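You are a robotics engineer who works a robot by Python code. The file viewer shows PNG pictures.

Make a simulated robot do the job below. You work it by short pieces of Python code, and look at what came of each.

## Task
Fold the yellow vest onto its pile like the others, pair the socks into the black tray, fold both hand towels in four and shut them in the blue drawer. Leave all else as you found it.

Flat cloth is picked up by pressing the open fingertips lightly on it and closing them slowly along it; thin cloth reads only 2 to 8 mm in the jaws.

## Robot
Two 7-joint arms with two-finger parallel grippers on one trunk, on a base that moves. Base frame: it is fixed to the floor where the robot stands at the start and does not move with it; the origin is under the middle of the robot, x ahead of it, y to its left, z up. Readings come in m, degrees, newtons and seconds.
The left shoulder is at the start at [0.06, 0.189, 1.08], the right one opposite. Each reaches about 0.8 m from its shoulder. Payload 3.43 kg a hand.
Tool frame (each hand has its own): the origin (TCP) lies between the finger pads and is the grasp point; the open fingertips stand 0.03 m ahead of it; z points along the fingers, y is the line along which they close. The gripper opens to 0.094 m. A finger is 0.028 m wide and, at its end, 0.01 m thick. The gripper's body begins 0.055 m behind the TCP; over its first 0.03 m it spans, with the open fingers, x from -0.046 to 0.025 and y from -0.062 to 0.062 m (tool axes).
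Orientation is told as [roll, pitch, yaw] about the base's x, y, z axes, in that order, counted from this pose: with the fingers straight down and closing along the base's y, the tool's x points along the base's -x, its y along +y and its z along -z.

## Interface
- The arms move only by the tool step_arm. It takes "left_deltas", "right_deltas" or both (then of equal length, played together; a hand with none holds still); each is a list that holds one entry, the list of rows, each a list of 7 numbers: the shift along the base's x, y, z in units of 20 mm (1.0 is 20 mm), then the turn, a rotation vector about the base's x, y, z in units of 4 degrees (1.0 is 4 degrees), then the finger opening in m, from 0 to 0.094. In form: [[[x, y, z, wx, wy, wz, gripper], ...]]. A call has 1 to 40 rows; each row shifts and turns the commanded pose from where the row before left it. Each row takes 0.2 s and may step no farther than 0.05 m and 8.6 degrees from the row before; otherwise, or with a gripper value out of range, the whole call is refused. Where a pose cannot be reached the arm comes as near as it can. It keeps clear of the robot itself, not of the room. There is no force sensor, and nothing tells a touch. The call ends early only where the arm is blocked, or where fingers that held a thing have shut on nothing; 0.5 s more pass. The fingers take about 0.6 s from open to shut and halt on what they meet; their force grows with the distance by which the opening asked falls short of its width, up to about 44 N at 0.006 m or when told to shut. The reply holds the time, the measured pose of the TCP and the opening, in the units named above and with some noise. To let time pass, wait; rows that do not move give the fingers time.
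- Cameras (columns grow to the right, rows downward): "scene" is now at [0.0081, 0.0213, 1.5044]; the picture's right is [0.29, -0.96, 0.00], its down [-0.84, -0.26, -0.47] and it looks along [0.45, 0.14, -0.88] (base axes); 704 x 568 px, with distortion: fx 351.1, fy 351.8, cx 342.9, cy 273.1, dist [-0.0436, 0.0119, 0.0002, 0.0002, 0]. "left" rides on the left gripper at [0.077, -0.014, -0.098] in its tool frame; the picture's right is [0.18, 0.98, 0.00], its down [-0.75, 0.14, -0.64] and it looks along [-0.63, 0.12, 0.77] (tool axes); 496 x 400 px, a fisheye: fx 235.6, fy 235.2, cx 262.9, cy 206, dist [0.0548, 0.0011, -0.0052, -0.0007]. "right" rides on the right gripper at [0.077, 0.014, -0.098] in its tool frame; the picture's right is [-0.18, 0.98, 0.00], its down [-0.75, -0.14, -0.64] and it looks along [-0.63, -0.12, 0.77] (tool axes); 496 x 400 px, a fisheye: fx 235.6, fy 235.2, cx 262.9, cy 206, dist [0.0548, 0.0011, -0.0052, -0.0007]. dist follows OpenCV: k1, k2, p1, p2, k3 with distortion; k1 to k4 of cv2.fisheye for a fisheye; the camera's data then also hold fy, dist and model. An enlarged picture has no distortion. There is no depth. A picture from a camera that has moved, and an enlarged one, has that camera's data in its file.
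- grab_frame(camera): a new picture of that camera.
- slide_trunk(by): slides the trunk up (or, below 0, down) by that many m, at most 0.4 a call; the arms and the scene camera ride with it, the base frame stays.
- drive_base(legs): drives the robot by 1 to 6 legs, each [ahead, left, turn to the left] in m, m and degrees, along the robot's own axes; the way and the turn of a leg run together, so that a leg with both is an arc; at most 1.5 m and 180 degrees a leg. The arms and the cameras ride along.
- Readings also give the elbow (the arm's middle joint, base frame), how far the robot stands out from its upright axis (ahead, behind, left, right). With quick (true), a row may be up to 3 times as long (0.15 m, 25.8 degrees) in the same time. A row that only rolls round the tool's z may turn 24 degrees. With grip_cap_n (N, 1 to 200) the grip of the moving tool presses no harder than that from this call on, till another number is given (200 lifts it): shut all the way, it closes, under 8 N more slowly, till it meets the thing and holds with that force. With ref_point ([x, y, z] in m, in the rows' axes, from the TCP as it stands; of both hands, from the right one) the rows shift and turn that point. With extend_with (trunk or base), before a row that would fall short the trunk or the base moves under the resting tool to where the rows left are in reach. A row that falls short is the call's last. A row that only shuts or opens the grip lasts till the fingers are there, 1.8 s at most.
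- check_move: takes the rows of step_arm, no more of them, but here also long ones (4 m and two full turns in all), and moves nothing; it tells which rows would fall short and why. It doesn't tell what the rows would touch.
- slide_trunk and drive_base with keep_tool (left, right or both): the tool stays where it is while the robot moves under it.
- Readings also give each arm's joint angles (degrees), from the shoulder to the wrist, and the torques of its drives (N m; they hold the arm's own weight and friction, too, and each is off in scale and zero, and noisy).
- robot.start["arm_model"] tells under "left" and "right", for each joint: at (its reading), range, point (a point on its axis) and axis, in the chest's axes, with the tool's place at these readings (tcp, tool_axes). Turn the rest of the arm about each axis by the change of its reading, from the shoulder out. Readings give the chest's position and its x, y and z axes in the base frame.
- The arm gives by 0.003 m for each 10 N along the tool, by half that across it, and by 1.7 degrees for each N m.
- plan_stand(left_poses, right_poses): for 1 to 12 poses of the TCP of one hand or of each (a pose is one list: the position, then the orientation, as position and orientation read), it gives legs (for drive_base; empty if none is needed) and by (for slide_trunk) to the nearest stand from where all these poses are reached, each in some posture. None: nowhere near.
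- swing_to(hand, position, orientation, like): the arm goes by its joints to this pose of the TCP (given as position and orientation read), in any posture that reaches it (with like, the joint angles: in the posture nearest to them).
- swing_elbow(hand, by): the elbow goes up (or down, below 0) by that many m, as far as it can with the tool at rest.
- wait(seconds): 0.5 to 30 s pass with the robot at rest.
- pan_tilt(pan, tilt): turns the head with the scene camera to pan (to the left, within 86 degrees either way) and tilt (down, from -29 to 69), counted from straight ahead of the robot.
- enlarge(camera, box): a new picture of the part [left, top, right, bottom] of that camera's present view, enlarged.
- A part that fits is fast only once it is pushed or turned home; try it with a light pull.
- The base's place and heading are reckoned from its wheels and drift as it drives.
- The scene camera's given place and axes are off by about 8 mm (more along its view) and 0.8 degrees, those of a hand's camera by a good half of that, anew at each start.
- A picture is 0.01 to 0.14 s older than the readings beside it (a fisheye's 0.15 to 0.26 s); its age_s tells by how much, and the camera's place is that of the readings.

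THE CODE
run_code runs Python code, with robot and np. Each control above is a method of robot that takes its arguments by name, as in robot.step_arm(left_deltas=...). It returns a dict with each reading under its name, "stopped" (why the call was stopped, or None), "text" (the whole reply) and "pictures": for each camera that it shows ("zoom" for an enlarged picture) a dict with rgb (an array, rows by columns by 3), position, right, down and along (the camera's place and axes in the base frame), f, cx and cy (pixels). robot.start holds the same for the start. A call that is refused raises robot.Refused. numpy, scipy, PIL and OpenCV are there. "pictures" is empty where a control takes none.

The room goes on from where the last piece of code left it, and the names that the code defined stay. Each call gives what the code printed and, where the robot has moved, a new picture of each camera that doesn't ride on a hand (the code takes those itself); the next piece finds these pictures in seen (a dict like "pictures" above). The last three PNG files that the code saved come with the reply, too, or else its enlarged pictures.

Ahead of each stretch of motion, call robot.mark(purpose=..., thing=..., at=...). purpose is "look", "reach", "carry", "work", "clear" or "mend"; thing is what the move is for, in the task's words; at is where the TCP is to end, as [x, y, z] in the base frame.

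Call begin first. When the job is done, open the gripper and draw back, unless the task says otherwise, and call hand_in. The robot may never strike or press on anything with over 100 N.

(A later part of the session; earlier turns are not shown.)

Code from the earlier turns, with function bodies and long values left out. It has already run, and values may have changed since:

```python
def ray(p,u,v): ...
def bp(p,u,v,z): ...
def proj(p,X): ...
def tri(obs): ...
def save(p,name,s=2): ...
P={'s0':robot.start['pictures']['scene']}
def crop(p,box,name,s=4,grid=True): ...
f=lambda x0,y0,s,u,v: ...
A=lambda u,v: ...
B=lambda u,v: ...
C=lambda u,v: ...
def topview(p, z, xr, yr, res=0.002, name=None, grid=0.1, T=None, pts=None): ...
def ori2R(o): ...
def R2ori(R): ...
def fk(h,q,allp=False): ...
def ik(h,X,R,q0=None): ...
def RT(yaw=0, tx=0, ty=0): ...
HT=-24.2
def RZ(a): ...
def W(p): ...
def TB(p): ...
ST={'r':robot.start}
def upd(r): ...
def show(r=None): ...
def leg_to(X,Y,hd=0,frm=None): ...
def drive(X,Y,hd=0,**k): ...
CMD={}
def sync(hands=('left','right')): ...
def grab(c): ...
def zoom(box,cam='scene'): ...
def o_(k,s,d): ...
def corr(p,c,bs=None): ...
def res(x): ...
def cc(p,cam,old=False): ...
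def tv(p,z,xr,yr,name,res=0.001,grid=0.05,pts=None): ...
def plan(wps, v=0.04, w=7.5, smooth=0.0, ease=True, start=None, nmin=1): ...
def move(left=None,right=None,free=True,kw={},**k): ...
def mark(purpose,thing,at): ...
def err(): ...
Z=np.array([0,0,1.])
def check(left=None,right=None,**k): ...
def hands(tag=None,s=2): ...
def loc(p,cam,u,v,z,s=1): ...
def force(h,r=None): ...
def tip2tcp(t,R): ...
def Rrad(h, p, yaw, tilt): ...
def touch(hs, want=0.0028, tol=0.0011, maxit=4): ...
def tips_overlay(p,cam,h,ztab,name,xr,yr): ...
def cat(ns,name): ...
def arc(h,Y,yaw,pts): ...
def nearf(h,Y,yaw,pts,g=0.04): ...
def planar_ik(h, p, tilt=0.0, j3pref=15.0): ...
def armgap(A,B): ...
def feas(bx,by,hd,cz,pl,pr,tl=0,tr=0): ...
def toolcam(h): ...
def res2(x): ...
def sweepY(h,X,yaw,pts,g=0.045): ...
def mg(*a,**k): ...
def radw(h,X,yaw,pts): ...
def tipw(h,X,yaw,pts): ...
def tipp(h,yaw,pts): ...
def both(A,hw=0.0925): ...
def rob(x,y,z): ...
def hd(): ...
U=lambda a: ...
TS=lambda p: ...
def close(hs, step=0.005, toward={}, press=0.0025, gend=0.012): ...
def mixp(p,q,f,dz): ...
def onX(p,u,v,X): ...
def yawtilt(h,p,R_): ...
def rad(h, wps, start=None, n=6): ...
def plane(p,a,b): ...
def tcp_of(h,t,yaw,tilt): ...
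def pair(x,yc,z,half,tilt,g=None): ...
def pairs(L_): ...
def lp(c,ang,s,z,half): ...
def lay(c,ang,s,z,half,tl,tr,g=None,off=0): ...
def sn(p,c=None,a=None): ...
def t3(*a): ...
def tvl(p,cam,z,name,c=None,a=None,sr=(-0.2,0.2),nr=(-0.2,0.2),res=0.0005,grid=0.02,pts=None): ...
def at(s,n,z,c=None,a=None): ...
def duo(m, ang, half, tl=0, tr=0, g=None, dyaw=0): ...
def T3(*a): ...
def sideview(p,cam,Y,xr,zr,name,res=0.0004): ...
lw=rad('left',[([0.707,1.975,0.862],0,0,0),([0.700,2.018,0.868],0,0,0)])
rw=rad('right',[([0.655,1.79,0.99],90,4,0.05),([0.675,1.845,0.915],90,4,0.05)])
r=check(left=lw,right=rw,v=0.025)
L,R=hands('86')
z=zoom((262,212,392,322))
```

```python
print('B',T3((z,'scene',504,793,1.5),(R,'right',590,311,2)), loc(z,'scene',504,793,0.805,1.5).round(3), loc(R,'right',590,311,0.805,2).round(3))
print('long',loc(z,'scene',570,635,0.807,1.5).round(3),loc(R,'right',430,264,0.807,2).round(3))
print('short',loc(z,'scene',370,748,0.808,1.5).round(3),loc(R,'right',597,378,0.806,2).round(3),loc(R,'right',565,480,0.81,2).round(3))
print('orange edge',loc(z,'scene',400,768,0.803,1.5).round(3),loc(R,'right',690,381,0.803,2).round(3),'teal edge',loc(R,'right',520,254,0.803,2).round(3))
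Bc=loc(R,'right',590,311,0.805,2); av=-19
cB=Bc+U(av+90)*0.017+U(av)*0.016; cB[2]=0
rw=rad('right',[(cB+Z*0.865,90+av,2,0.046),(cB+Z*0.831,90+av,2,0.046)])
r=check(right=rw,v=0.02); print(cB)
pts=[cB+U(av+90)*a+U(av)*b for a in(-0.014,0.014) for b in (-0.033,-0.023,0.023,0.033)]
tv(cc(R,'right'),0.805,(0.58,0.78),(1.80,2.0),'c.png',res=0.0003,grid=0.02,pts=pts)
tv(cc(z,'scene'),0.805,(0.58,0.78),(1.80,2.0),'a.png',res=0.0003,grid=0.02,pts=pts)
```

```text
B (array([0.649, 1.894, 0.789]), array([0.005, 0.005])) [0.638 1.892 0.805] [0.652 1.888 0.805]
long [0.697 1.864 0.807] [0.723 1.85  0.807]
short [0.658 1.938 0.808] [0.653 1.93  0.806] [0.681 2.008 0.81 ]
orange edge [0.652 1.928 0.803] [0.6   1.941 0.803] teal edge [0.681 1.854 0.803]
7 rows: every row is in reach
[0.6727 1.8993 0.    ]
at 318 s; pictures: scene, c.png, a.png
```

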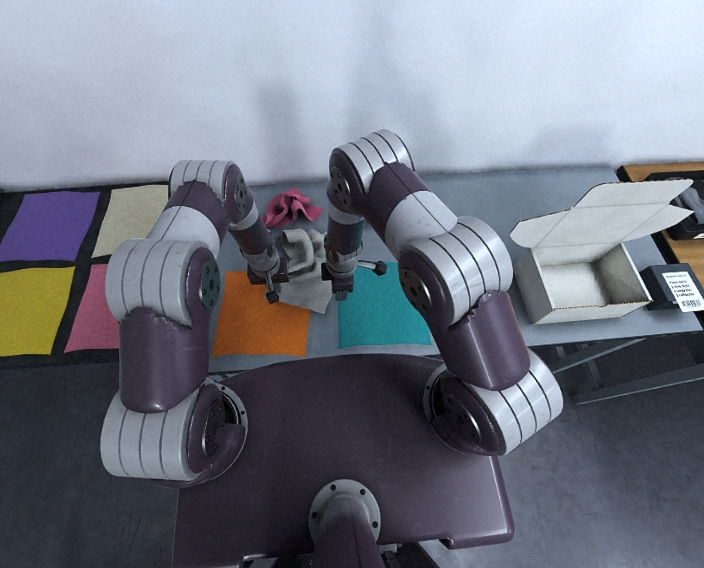

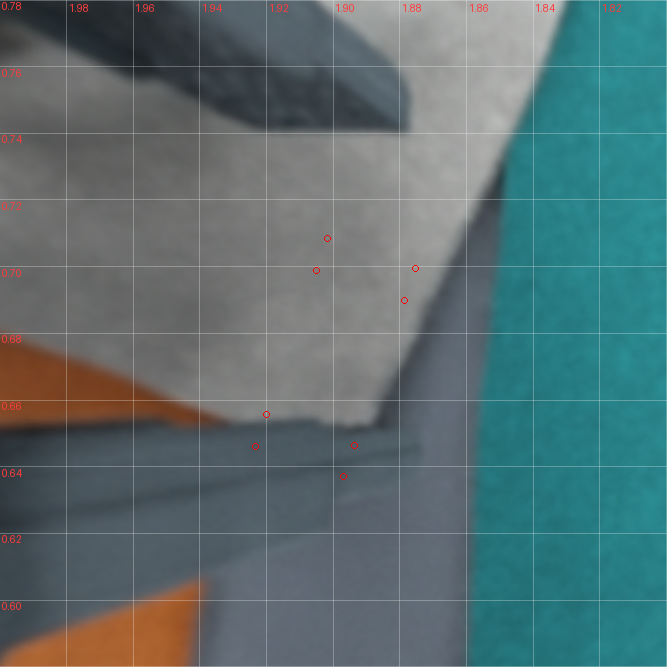

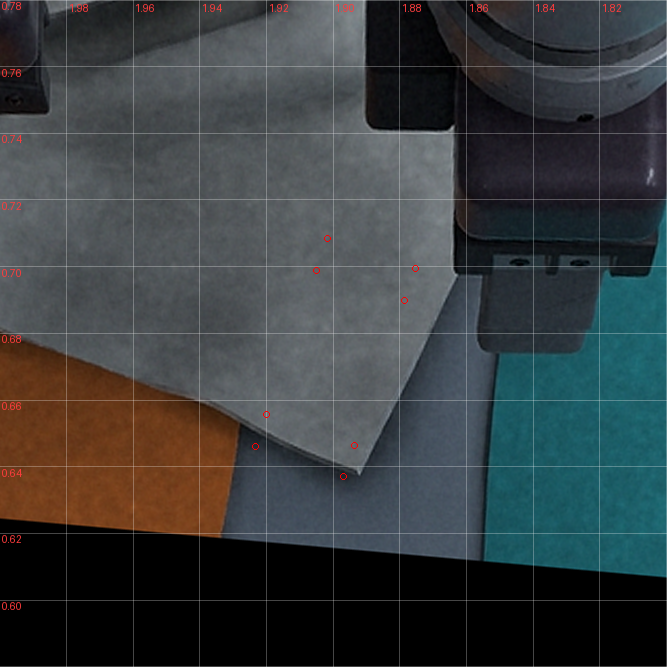

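```python
Bc=np.array([0.638,1.894,0]); av=-23
cB=Bc+U(av+90)*0.015+U(av)*0.018
rw=rad('right',[(cB+Z*0.866+[0,-0.004,0],90+av,1,0.044),(cB+Z*0.832,90+av,0,0.044)])
r=check(right=rw,v=0.022); print(cB)
if 'every row' in r['text']:
    mark('reach','white hand towel: right corner',cB+Z*0.832)
    move(right=rw,v=0.022,smooth=0.3,free=False)
    touch(['right'],want=0.0025)
L,R=hands('87')
z=zoom((262,232,392,342)); P['z87']=z; save(z,'a.png',1.5)
```

```text
7 rows: every row is in reach
[0.6604 1.9008 0.    ]
  give mm {'right': np.float64(2.1)} z {'right': 0.8341}
at 320 s; pictures: scene, b.png, c.png, a.png
```

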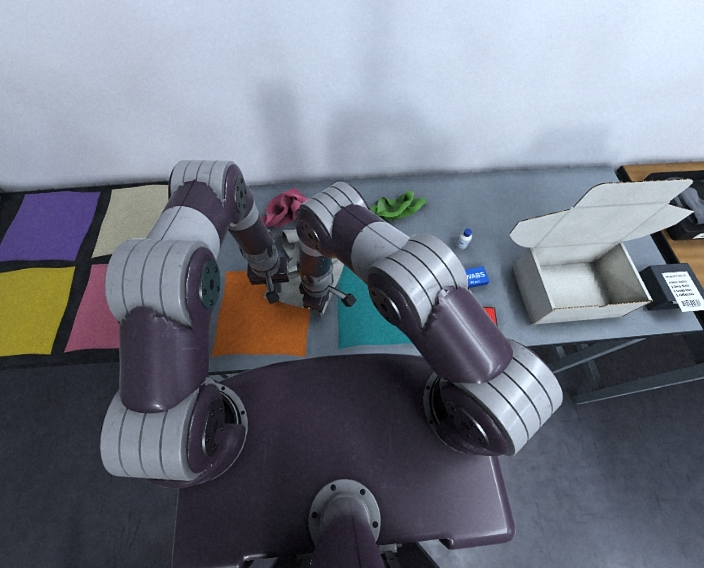

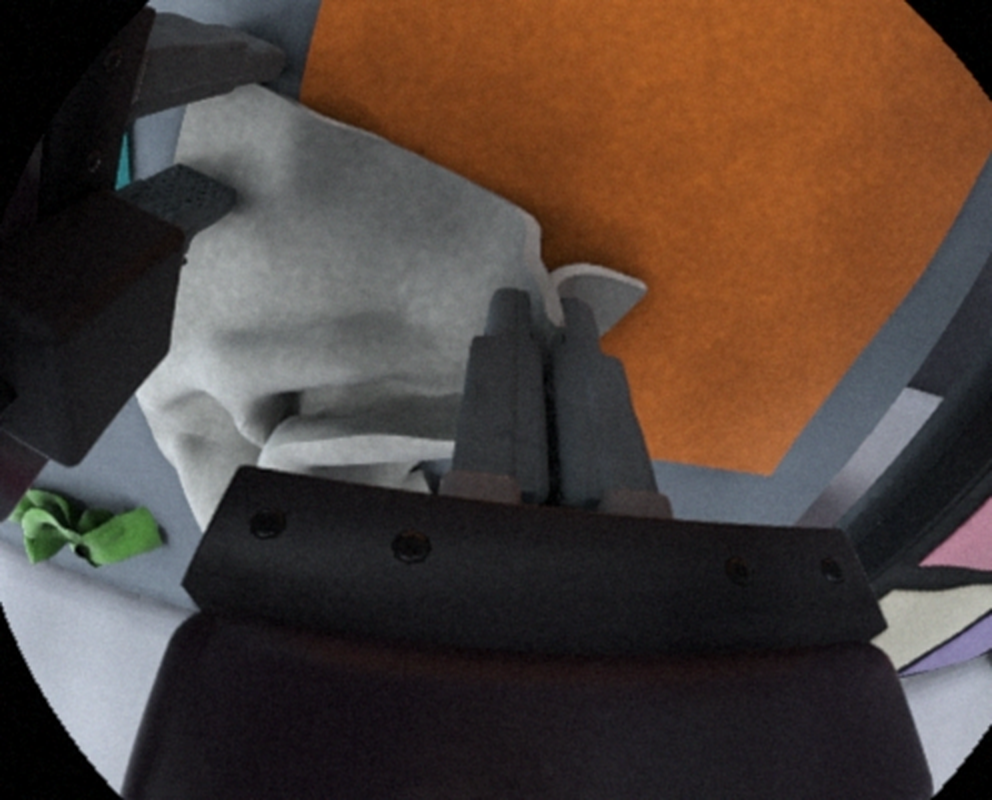

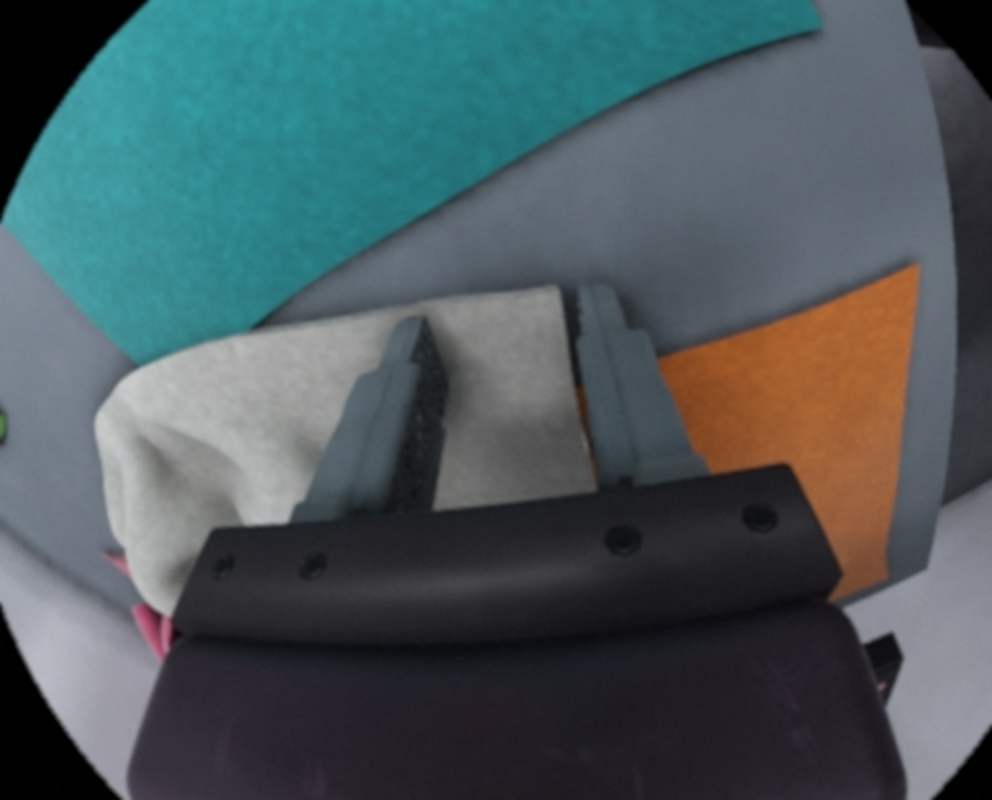

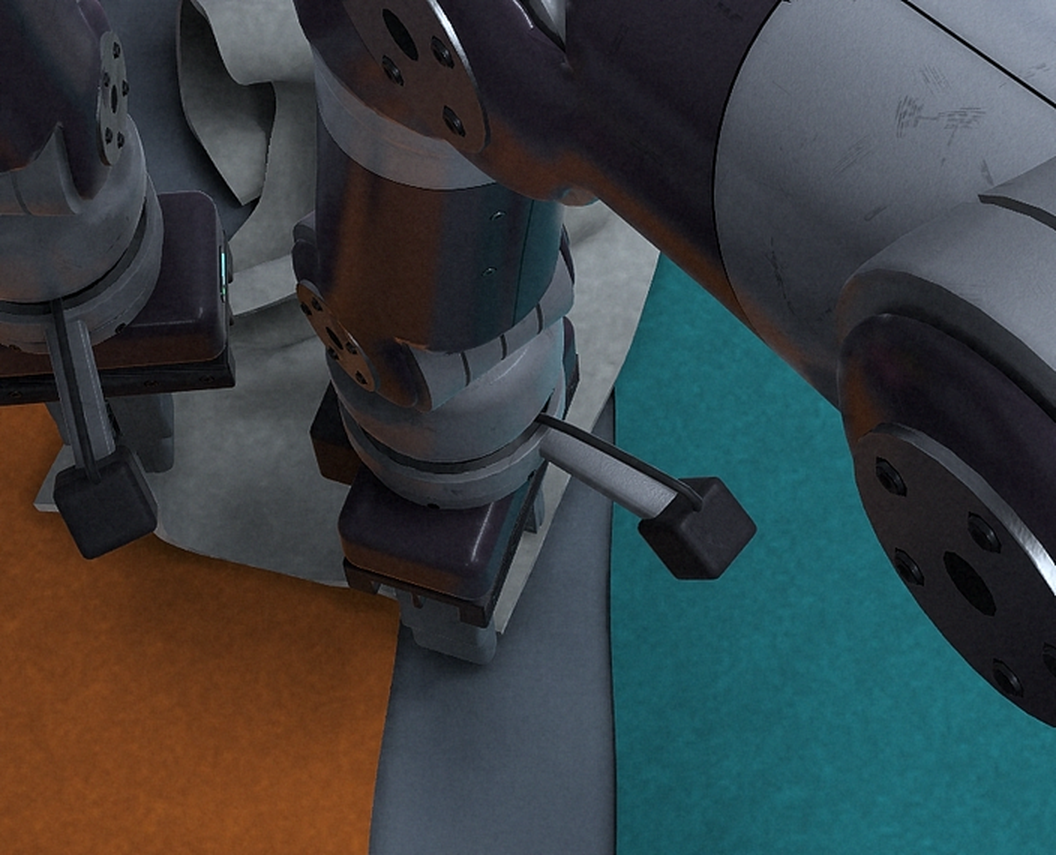

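```python
close(['right'],step=0.005)
L,R=hands('88')
z=zoom((262,232,392,342)); P['z88']=z; save(z,'a.png',1.5)
```

```text
closed {'right': 0.0063} None {'left': array([-0.4,  1.3, -0.2]), 'right': array([1. , 1.3, 2.5])}
at 328 s; pictures: scene, b.png, c.png, a.png
```

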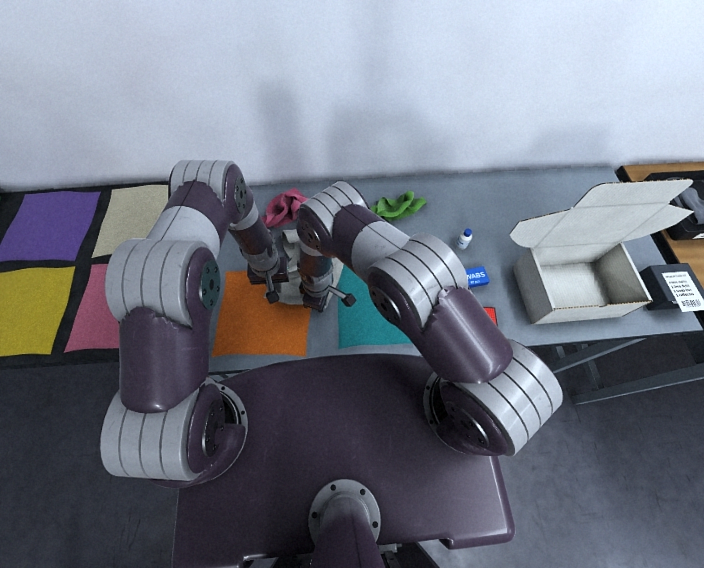

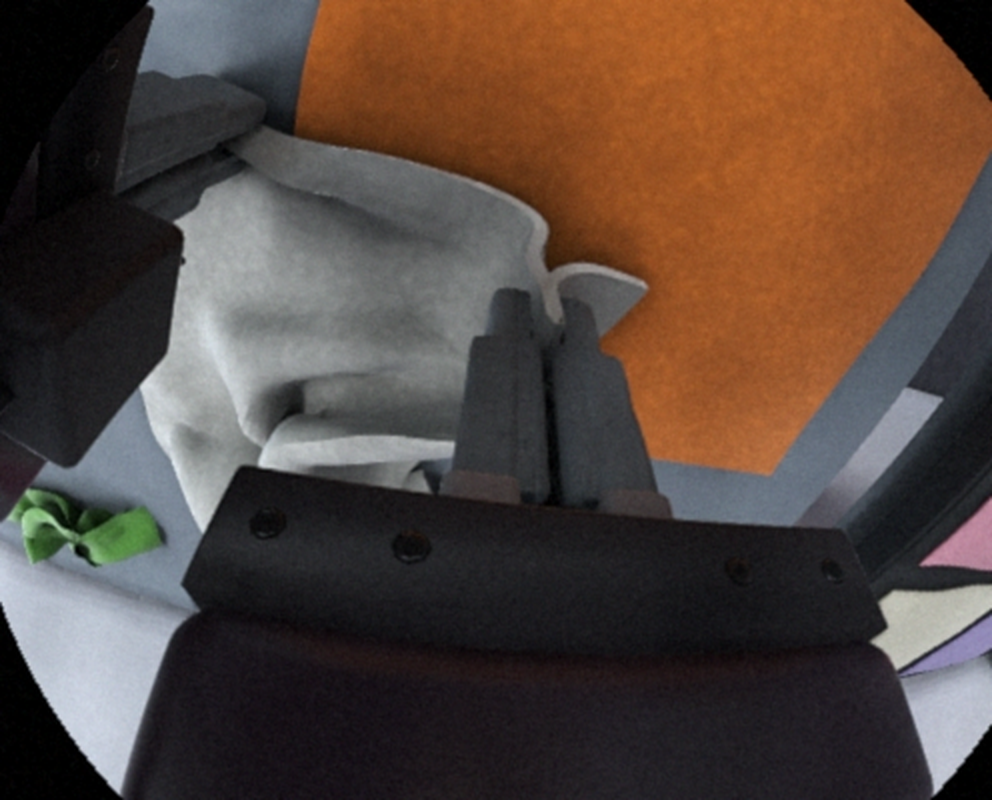

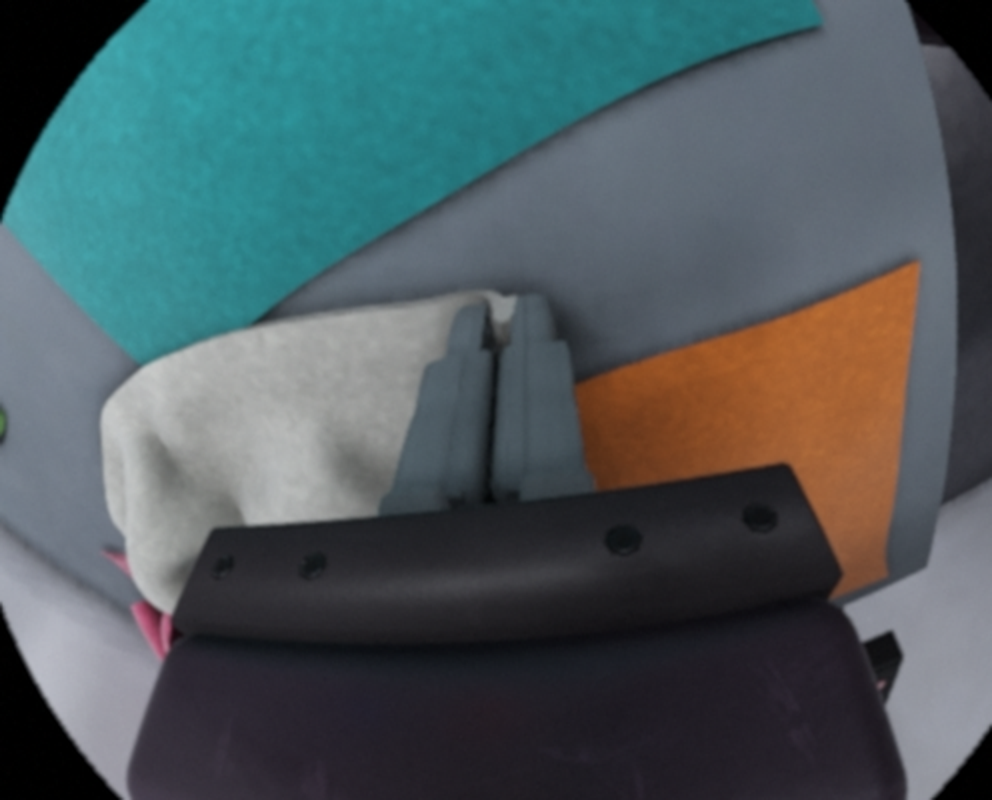

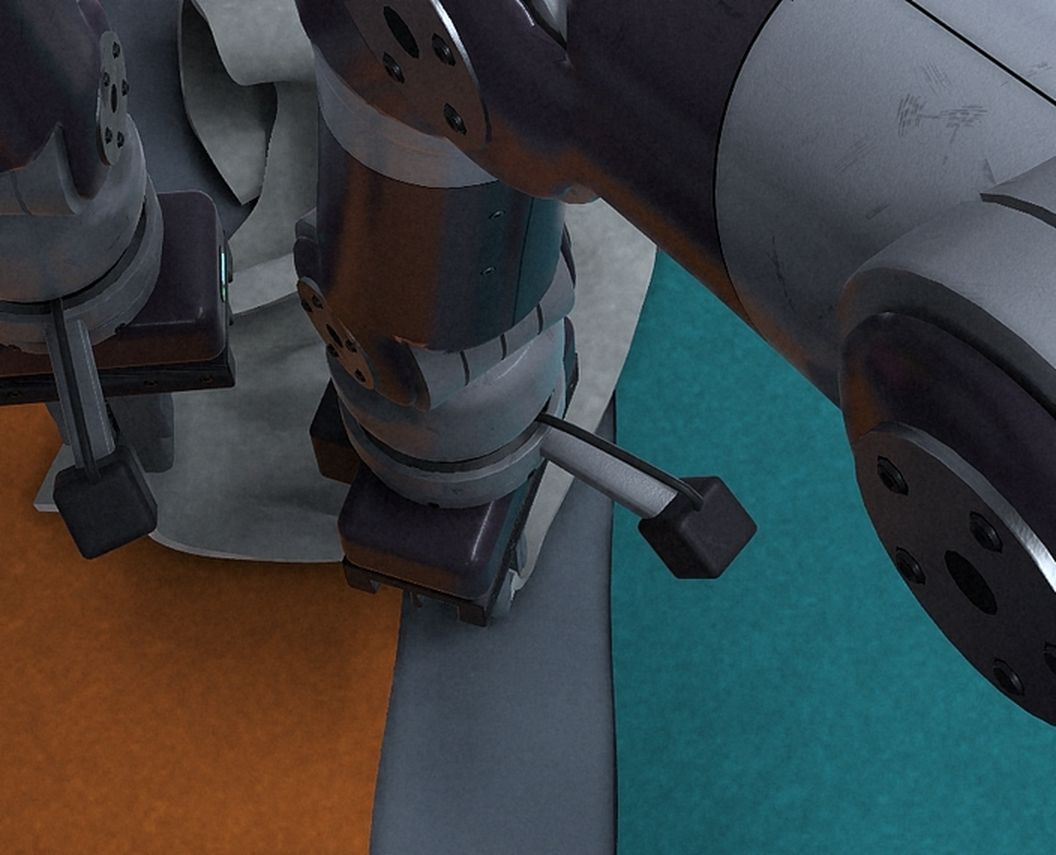

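```python
def tw(h,pts): return rad(h,[(tcp_of(h,p,y,t),y,t,g) for p,y,t,g in pts])
rw=tw('right',[([0.678,1.893,0.895],69,2,0),([0.74,1.872,1.05],80,14,0),([0.762,1.835,1.27],90,30,0)])
lw=tw('left',[([0.714,2.022,0.91],0,2,0),([0.758,2.013,1.055],8,14,0),([0.762,1.98,1.27],15,30,0)])
r=check(left=lw,right=rw,v=0.035)
if 'every row' in r['text']:
    mark('carry','white hand towel',rw[-1][0])
    move(left=lw,right=rw,v=0.035,smooth=0.5,free=False); show()
S=grab('scene'); P['s89']=S; save(S,'a.png',2); L,R=hands('89')
```

```text
16 rows: every row is in reach
t 332.1 stopped None | base [0.2701 1.8818] 0.0 chest z 1.2971 out [0.51, 0.25, 0.27, 0.27]
  left [0.7476 1.9836 1.2958] [-14.4 -26.7  18.2] w 0.0069 q [-11.2, -0.9, 18.5, 106.6, 0.3, 25.8, 25.8] tq [0.68, -8.58, -9.15, -5.42, -0.19, -0.58, 0.15]
  right [0.7485 1.8307 1.2953] [-28.6  -9.3  92.2] w 0.0042 q [-18.8, 6.3, 10.1, 108.1, -0.2, 25.5, -70.9] tq [0.44, -12.5, -8.69, -4.64, -0.32, -0.72, 0.06]
at 333 s; pictures: scene, a.png, b.png, c.png
```

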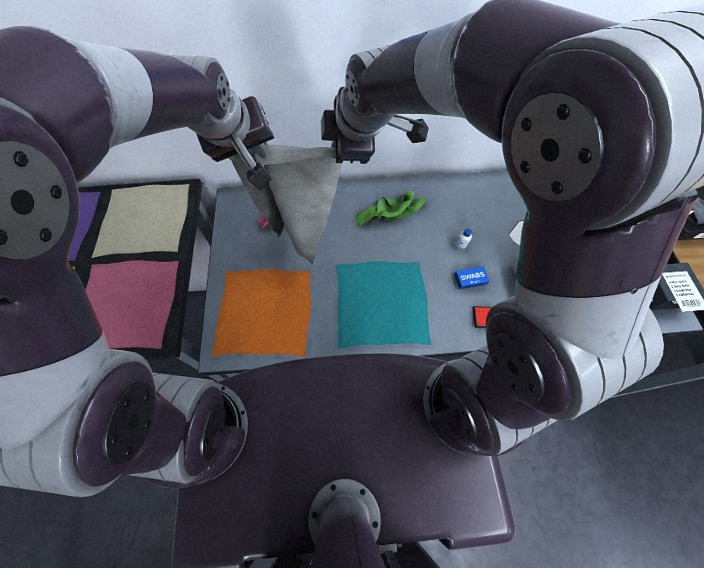

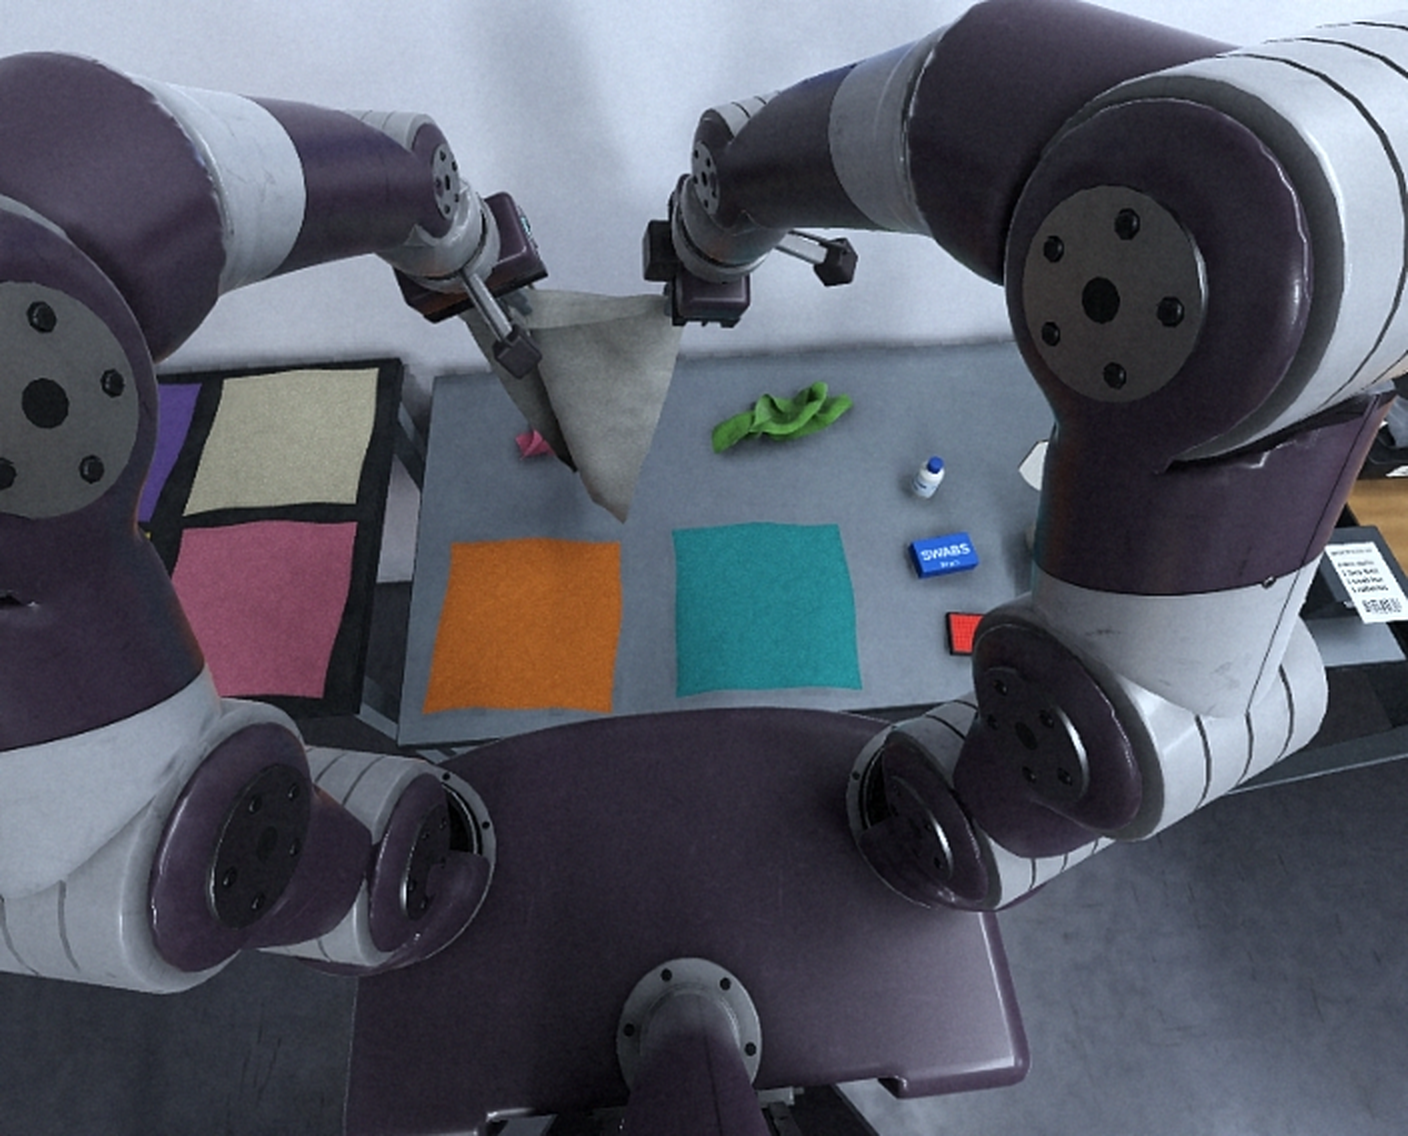

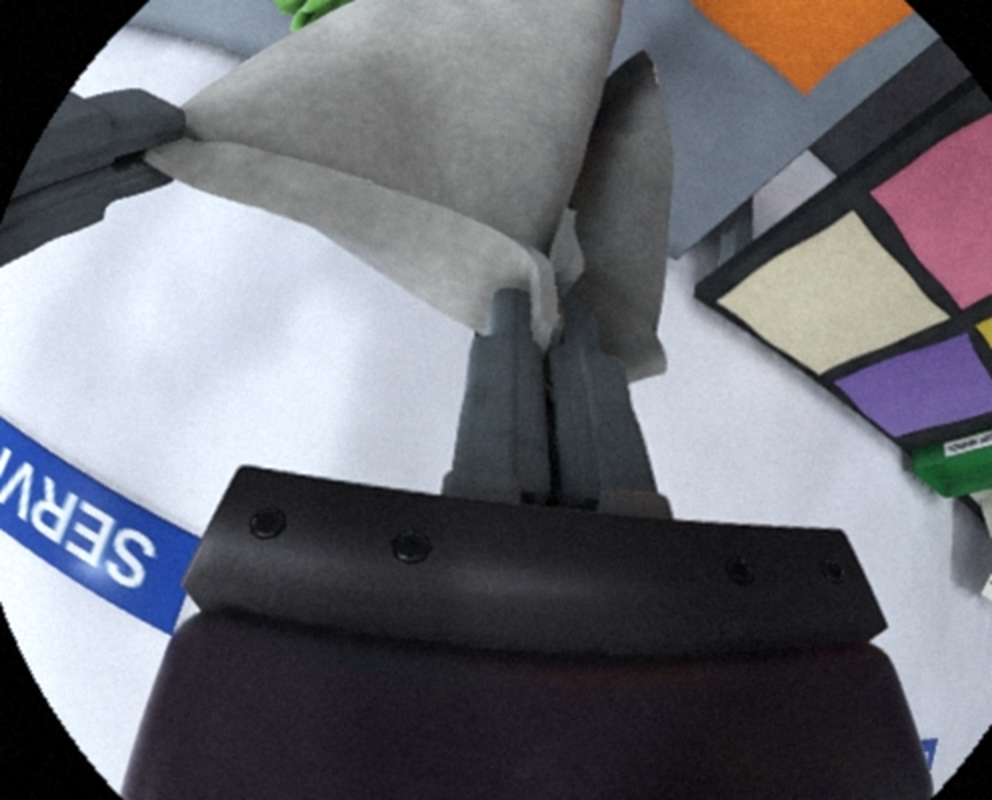

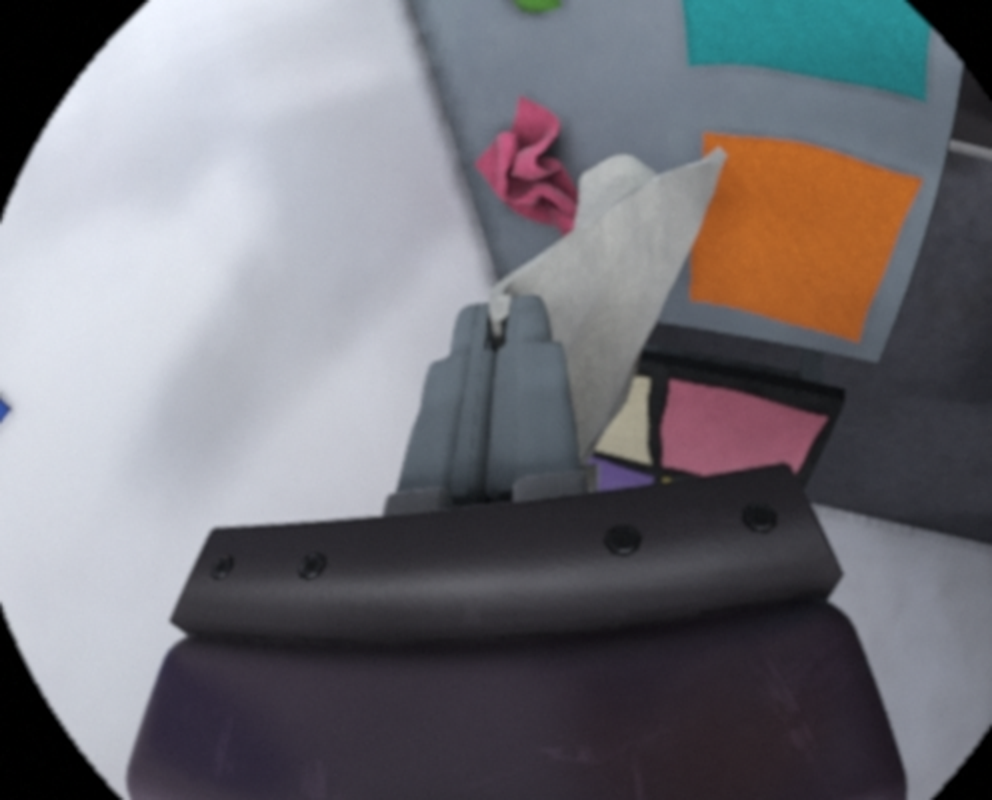

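```python
print('D',T3((S,'scene',625,523,2),(R,'right',722,150,2)),'C',T3((S,'scene',577,472,2),(L,'left',645,51,2)))
b0=ST['r']['robot x, y, heading']
def fr(X,Y,h): 
    t=W([X,Y,0]); return [t[0],t[1],h+HT]
legs=[leg_to(-0.18,1.42,0),leg_to(-0.10,0.08,0,frm=fr(-0.18,1.42,0)),leg_to(0.2,-0.225,0,frm=fr(-0.10,0.08,0))]
print(np.round(legs,3))
mark('carry','white hand towel to the wooden table',[0.68,-0.28,1.295])
r=upd(robot.drive_base(legs=legs)); sync(); print(r['stopped']); show()
S=grab('scene'); P['s90']=S; save(S,'a.png',2); L,R=hands('90')
```

```text
D (array([0.751, 1.91 , 0.903]), array([0.002, 0.002])) C (array([0.807, 1.981, 0.95 ]), array([0.013, 0.013]))
[[-0.45  -0.462  0.   ]
 [ 0.08  -1.34   0.   ]
 [ 0.3   -0.305  0.   ]]
None
t 345.8 stopped None | base [ 0.2156 -0.2273] 0.5 chest z 1.2973 out [0.51, 0.26, 0.27, 0.27]
  left [ 0.6937 -0.1218  1.2954] [-14.3 -26.6  18.6] w 0.0069 q [-11.3, -0.9, 18.5, 106.6, 0.2, 25.7, 26.0] tq [0.76, -8.89, -9.2, -5.34, -0.16, -0.62, 0.16]
  right [ 0.6964 -0.2746  1.295 ] [-28.5  -9.3  92.6] w 0.0042 q [-18.8, 6.3, 10.0, 108.1, -0.2, 25.6, -70.8] tq [0.11, -13.74, -8.72, -4.39, -0.27, -0.76, 0.11]
at 347 s; pictures: scene, a.png, b.png, c.png
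```

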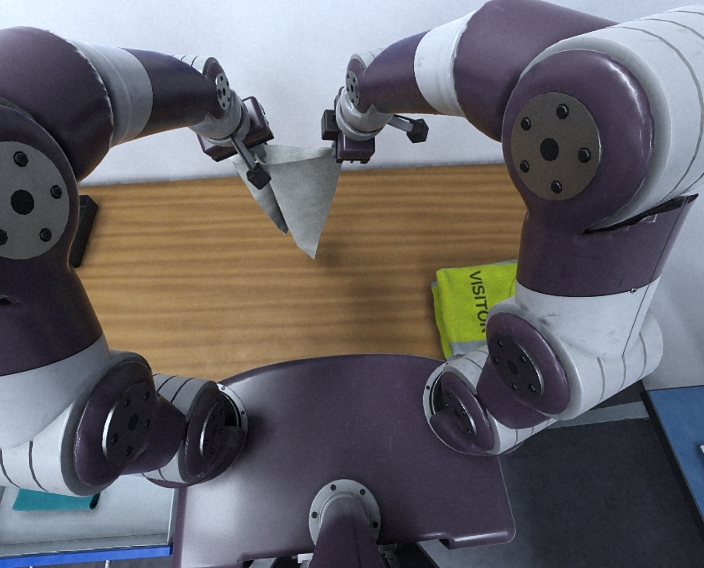

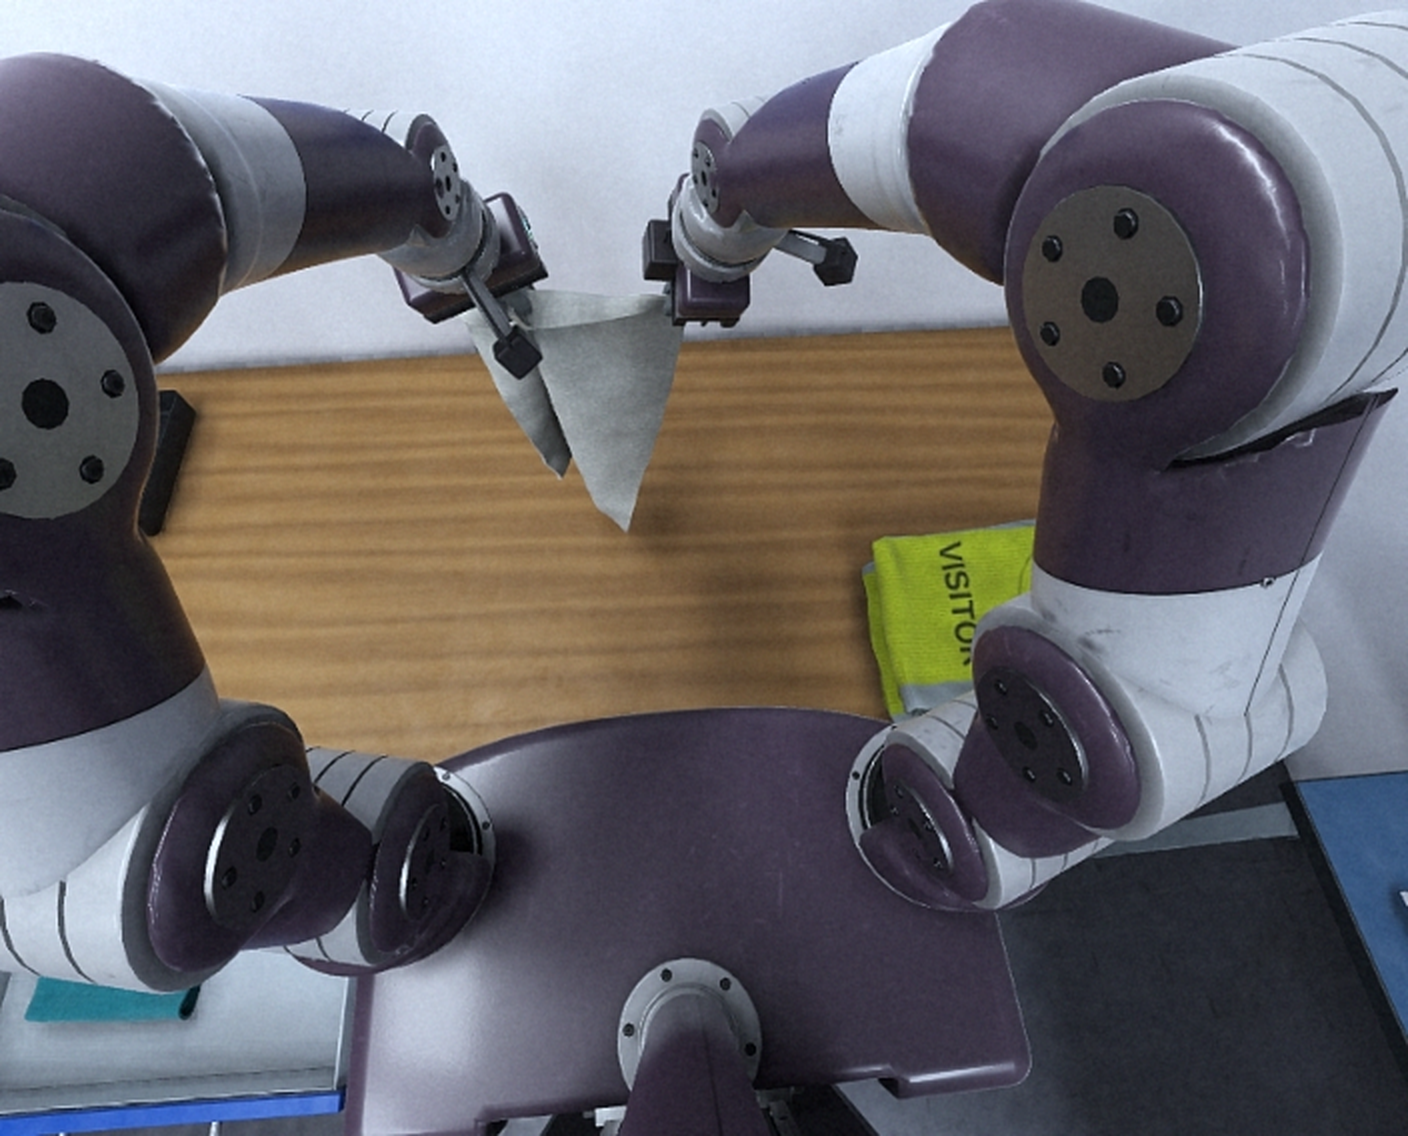

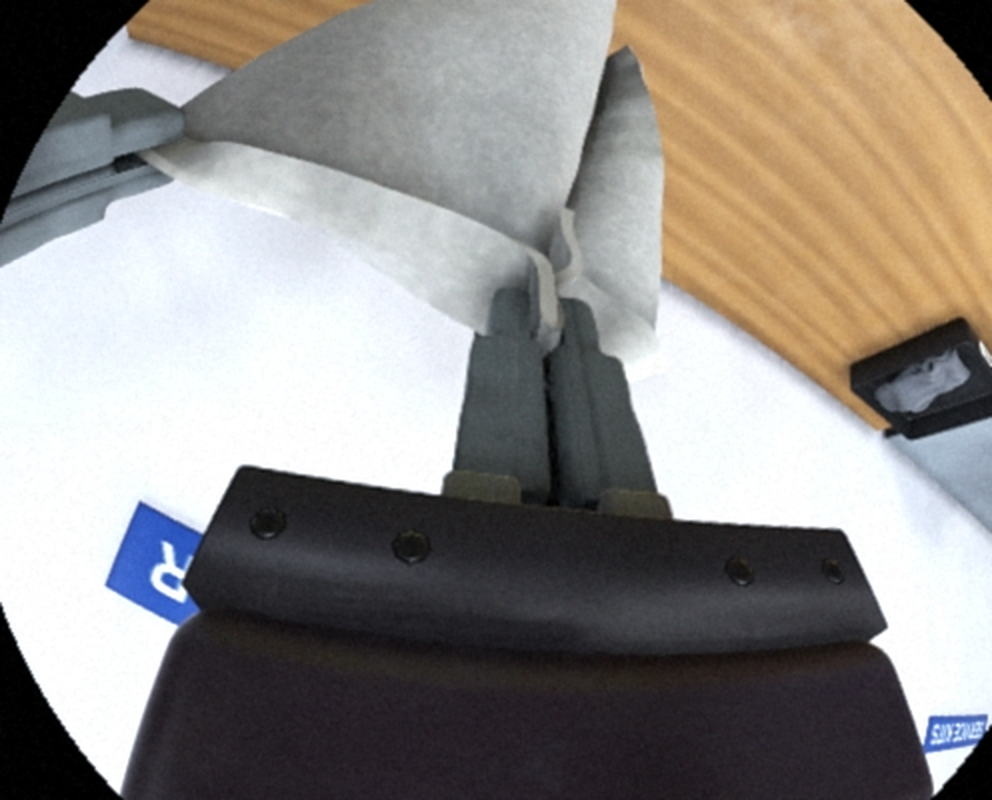

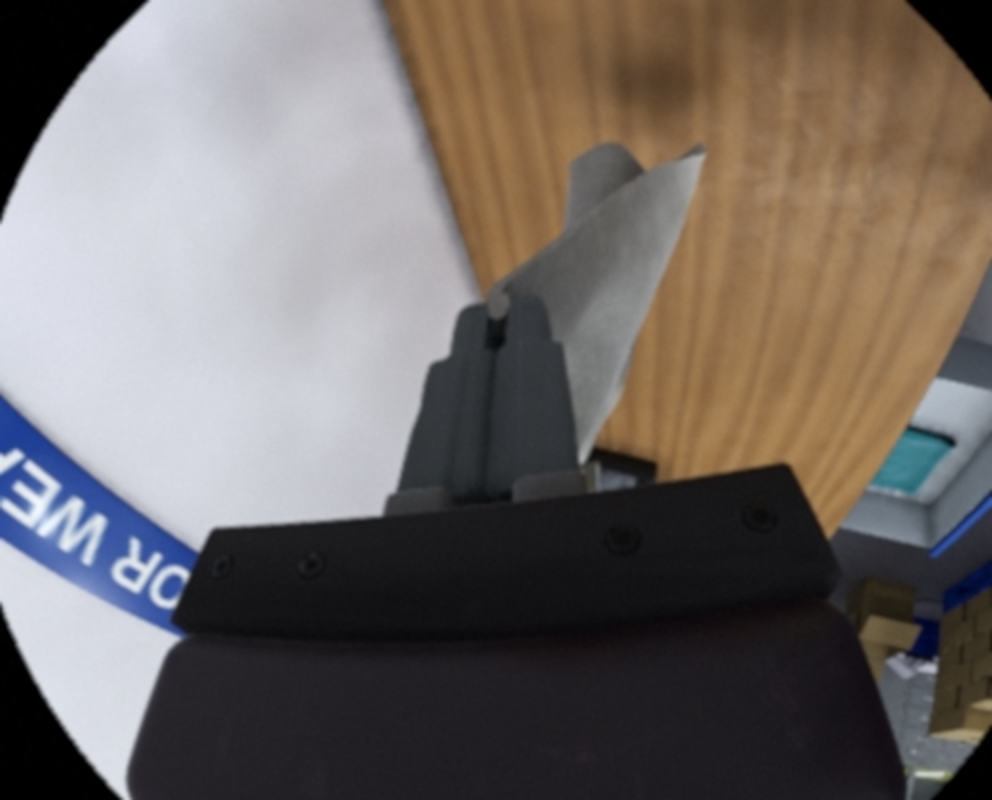

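```python
h0=hd()
P_=[(0.53,-0.05,1.16,26),(0.525,-0.055,1.04,18),(0.40,-0.06,0.90,4),(0.358,-0.065,0.864,0),(0.35,-0.108,0.822,0)]
rw=tw('right',[(rob(x,y,z+0.002),h0+90,t,0) for x,y,z,t in P_])
lw=tw('left',[(rob(x+0.002,y+0.144,z-0.003),h0+16,t,0) for x,y,z,t in P_])
r=check(left=lw,right=rw,v=0.035)
if 'every row' in r['text']:
    mark('carry','white hand towel onto the table',lw[-1][0])
    move(left=lw,right=rw,v=0.035,smooth=0.3); show()
S=grab('scene'); P['s91']=S; z=zoom((230,200,410,360)); P['z91']=z; save(z,'a.png',1.5); L,R=hands('91')
```

```text
17 rows: every row is in reach
t 353.4 stopped None | base [ 0.2155 -0.2273] 0.5 chest z 1.2962 out [0.42, 0.26, 0.28, 0.27]
  left [ 0.5658 -0.1878  0.8491] [-0.1  0.  16.5] w 0.0066 q [-27.2, 56.8, 41.9, 80.3, 2.7, 0.8, 40.6] tq [0.41, -13.21, -6.65, -0.99, 0.08, 0.13, 0.06]
  right [ 0.5651 -0.3317  0.8534] [-0.6 -0.1 90.4] w 0.0042 q [-16.6, 60.9, 31.5, 94.7, 0.8, -7.9, -74.2] tq [-0.05, -18.5, -6.01, 0.2, 0.05, 0.44, 0.18]
at 353 s; pictures: scene, a.png, b.png, c.png
```

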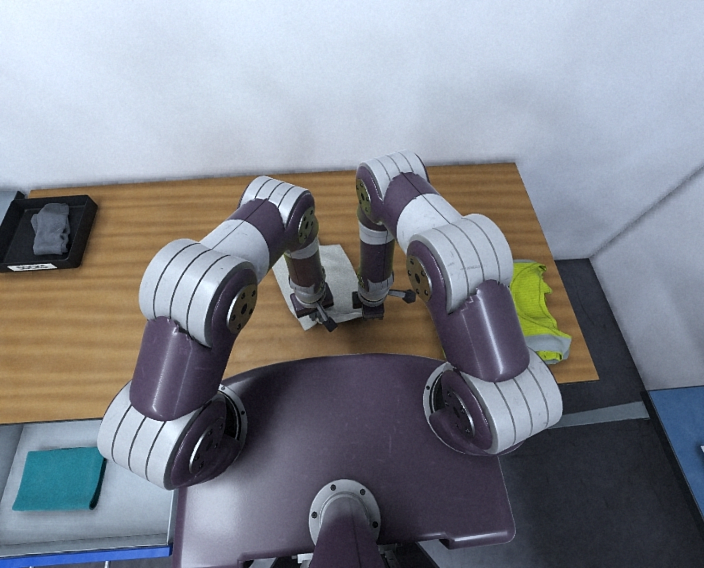

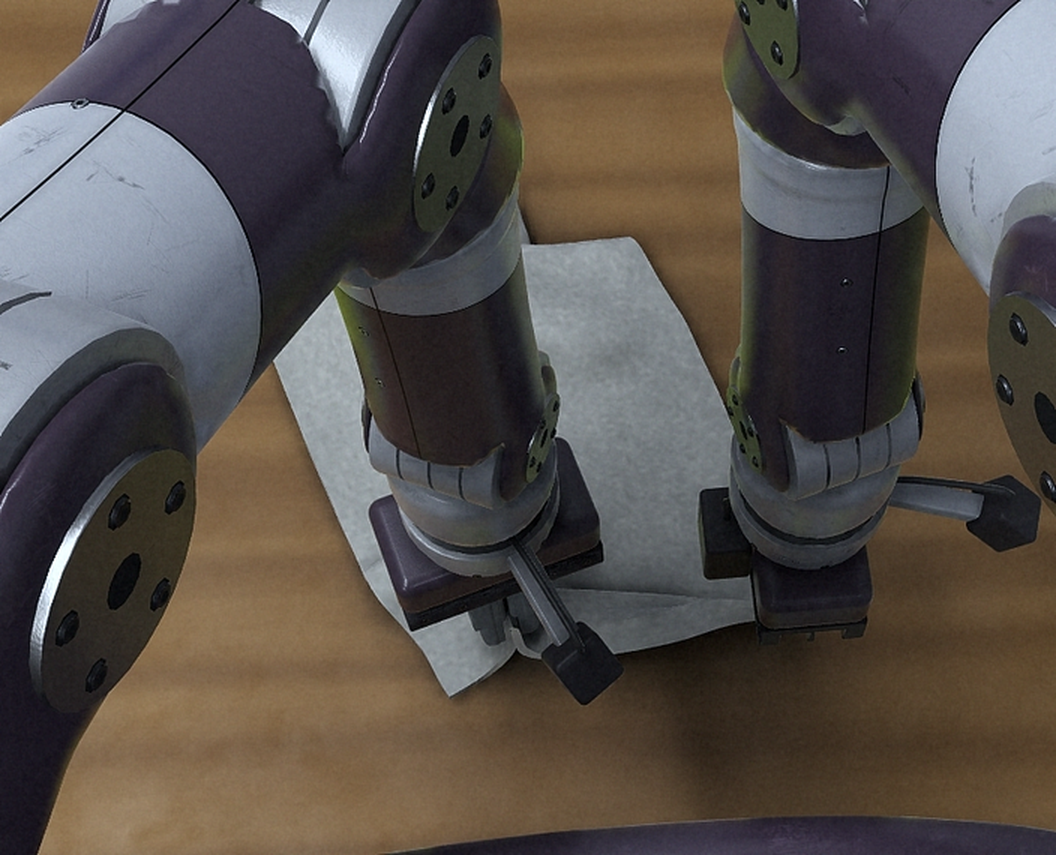

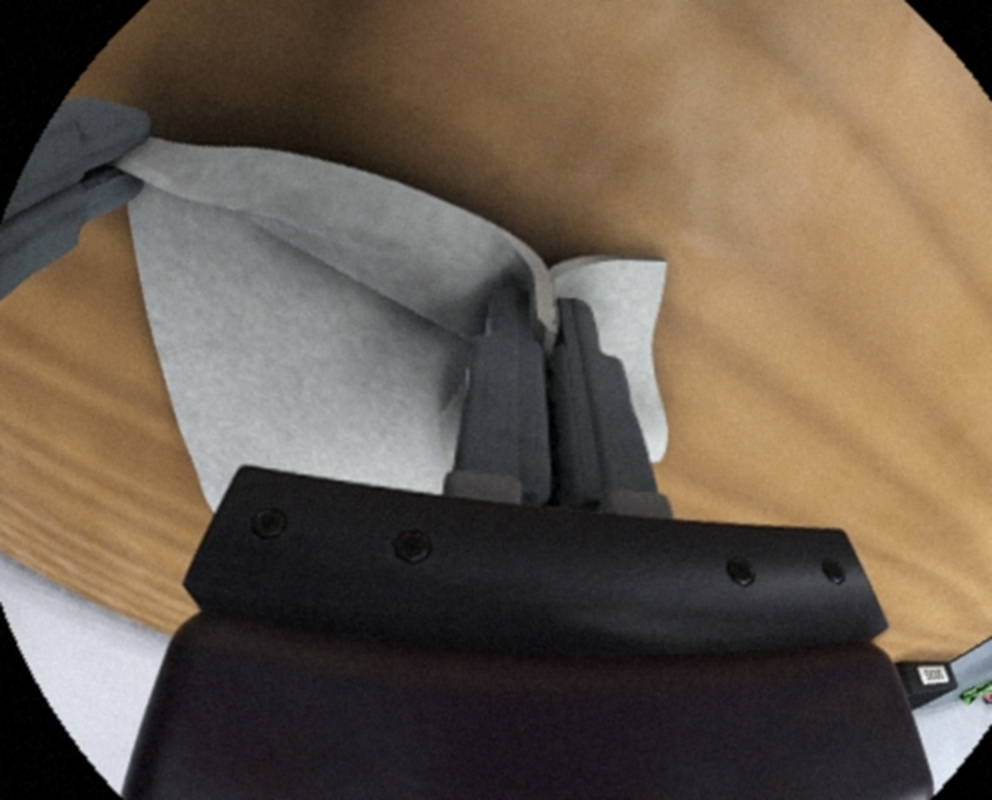

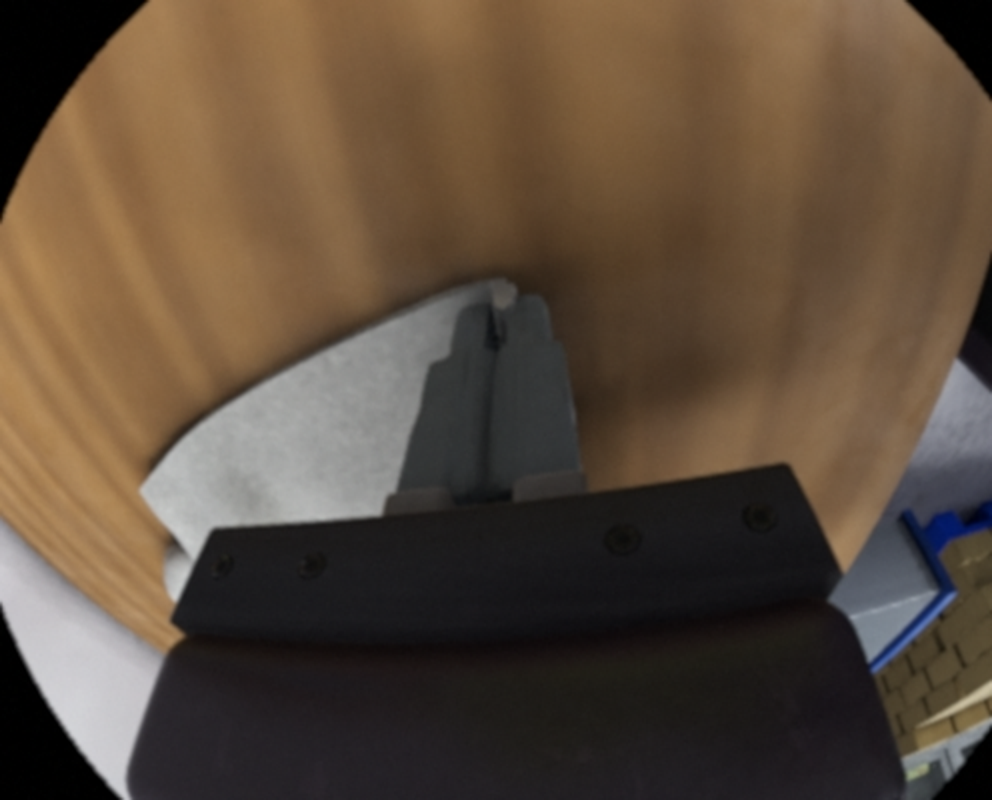

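```python
Ac=loc(L,'left',667,261,0.806,2); print(Ac, loc(z,'scene',450,697,0.806,1.5))
p=CMD['left'][0].copy()
mark('reach','white hand towel: left corner',[Ac[0]+0.01,Ac[1]+0.01,0.885])
move(left=[(None,None,0.04)],free=False,nmin=3)
lw=rad('left',[(p+[0,0.004,0.04],h0+20,0,0.044),([Ac[0]+0.015,Ac[1]+0.015,0.895],h0+70,0,0.044),([Ac[0]+0.02,Ac[1]+0.018,0.885],h0+110,0,0.044)])
r=check(left=lw,v=0.035)
if 'every row' in r['text']:
    move(left=lw,v=0.035,smooth=0.4,free=False); show()
S=grab('scene'); P['s92']=S; z=zoom((230,200,410,360)); P['z92']=z; save(z,'a.png',1.5); L=grab('left'); P['l92']=L; save(L,'b.png',2)
tips_overlay(L,'left','left',0.806,'c.png',0.09,0.11)
```

```text
[ 0.5334 -0.1575  0.806 ] [ 0.5393 -0.1611  0.806 ]
15 rows: every row is in reach
t 362.4 stopped None | base [ 0.2155 -0.2273] 0.5 chest z 1.2943 out [0.42, 0.26, 0.27, 0.27]
  left [ 0.5523 -0.1386  0.8853] [ -0.2  -0.3 110.5] w 0.0438 q [-20.1, 41.7, 54.4, 84.3, 42.1, -0.6, 88.0] tq [0.34, -11.73, -7.2, -1.01, 0.06, -0.02, 0.11]
  right [ 0.5653 -0.3312  0.8539] [-0.2 -0.1 90.4] w 0.0042 q [-16.5, 60.6, 31.4, 94.9, -0.2, -7.2, -73.3] tq [0.06, -17.96, -6.06, -0.12, 0.13, 0.29, 0.05]
at 362 s; pictures: scene, a.png, b.png, c.png
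```

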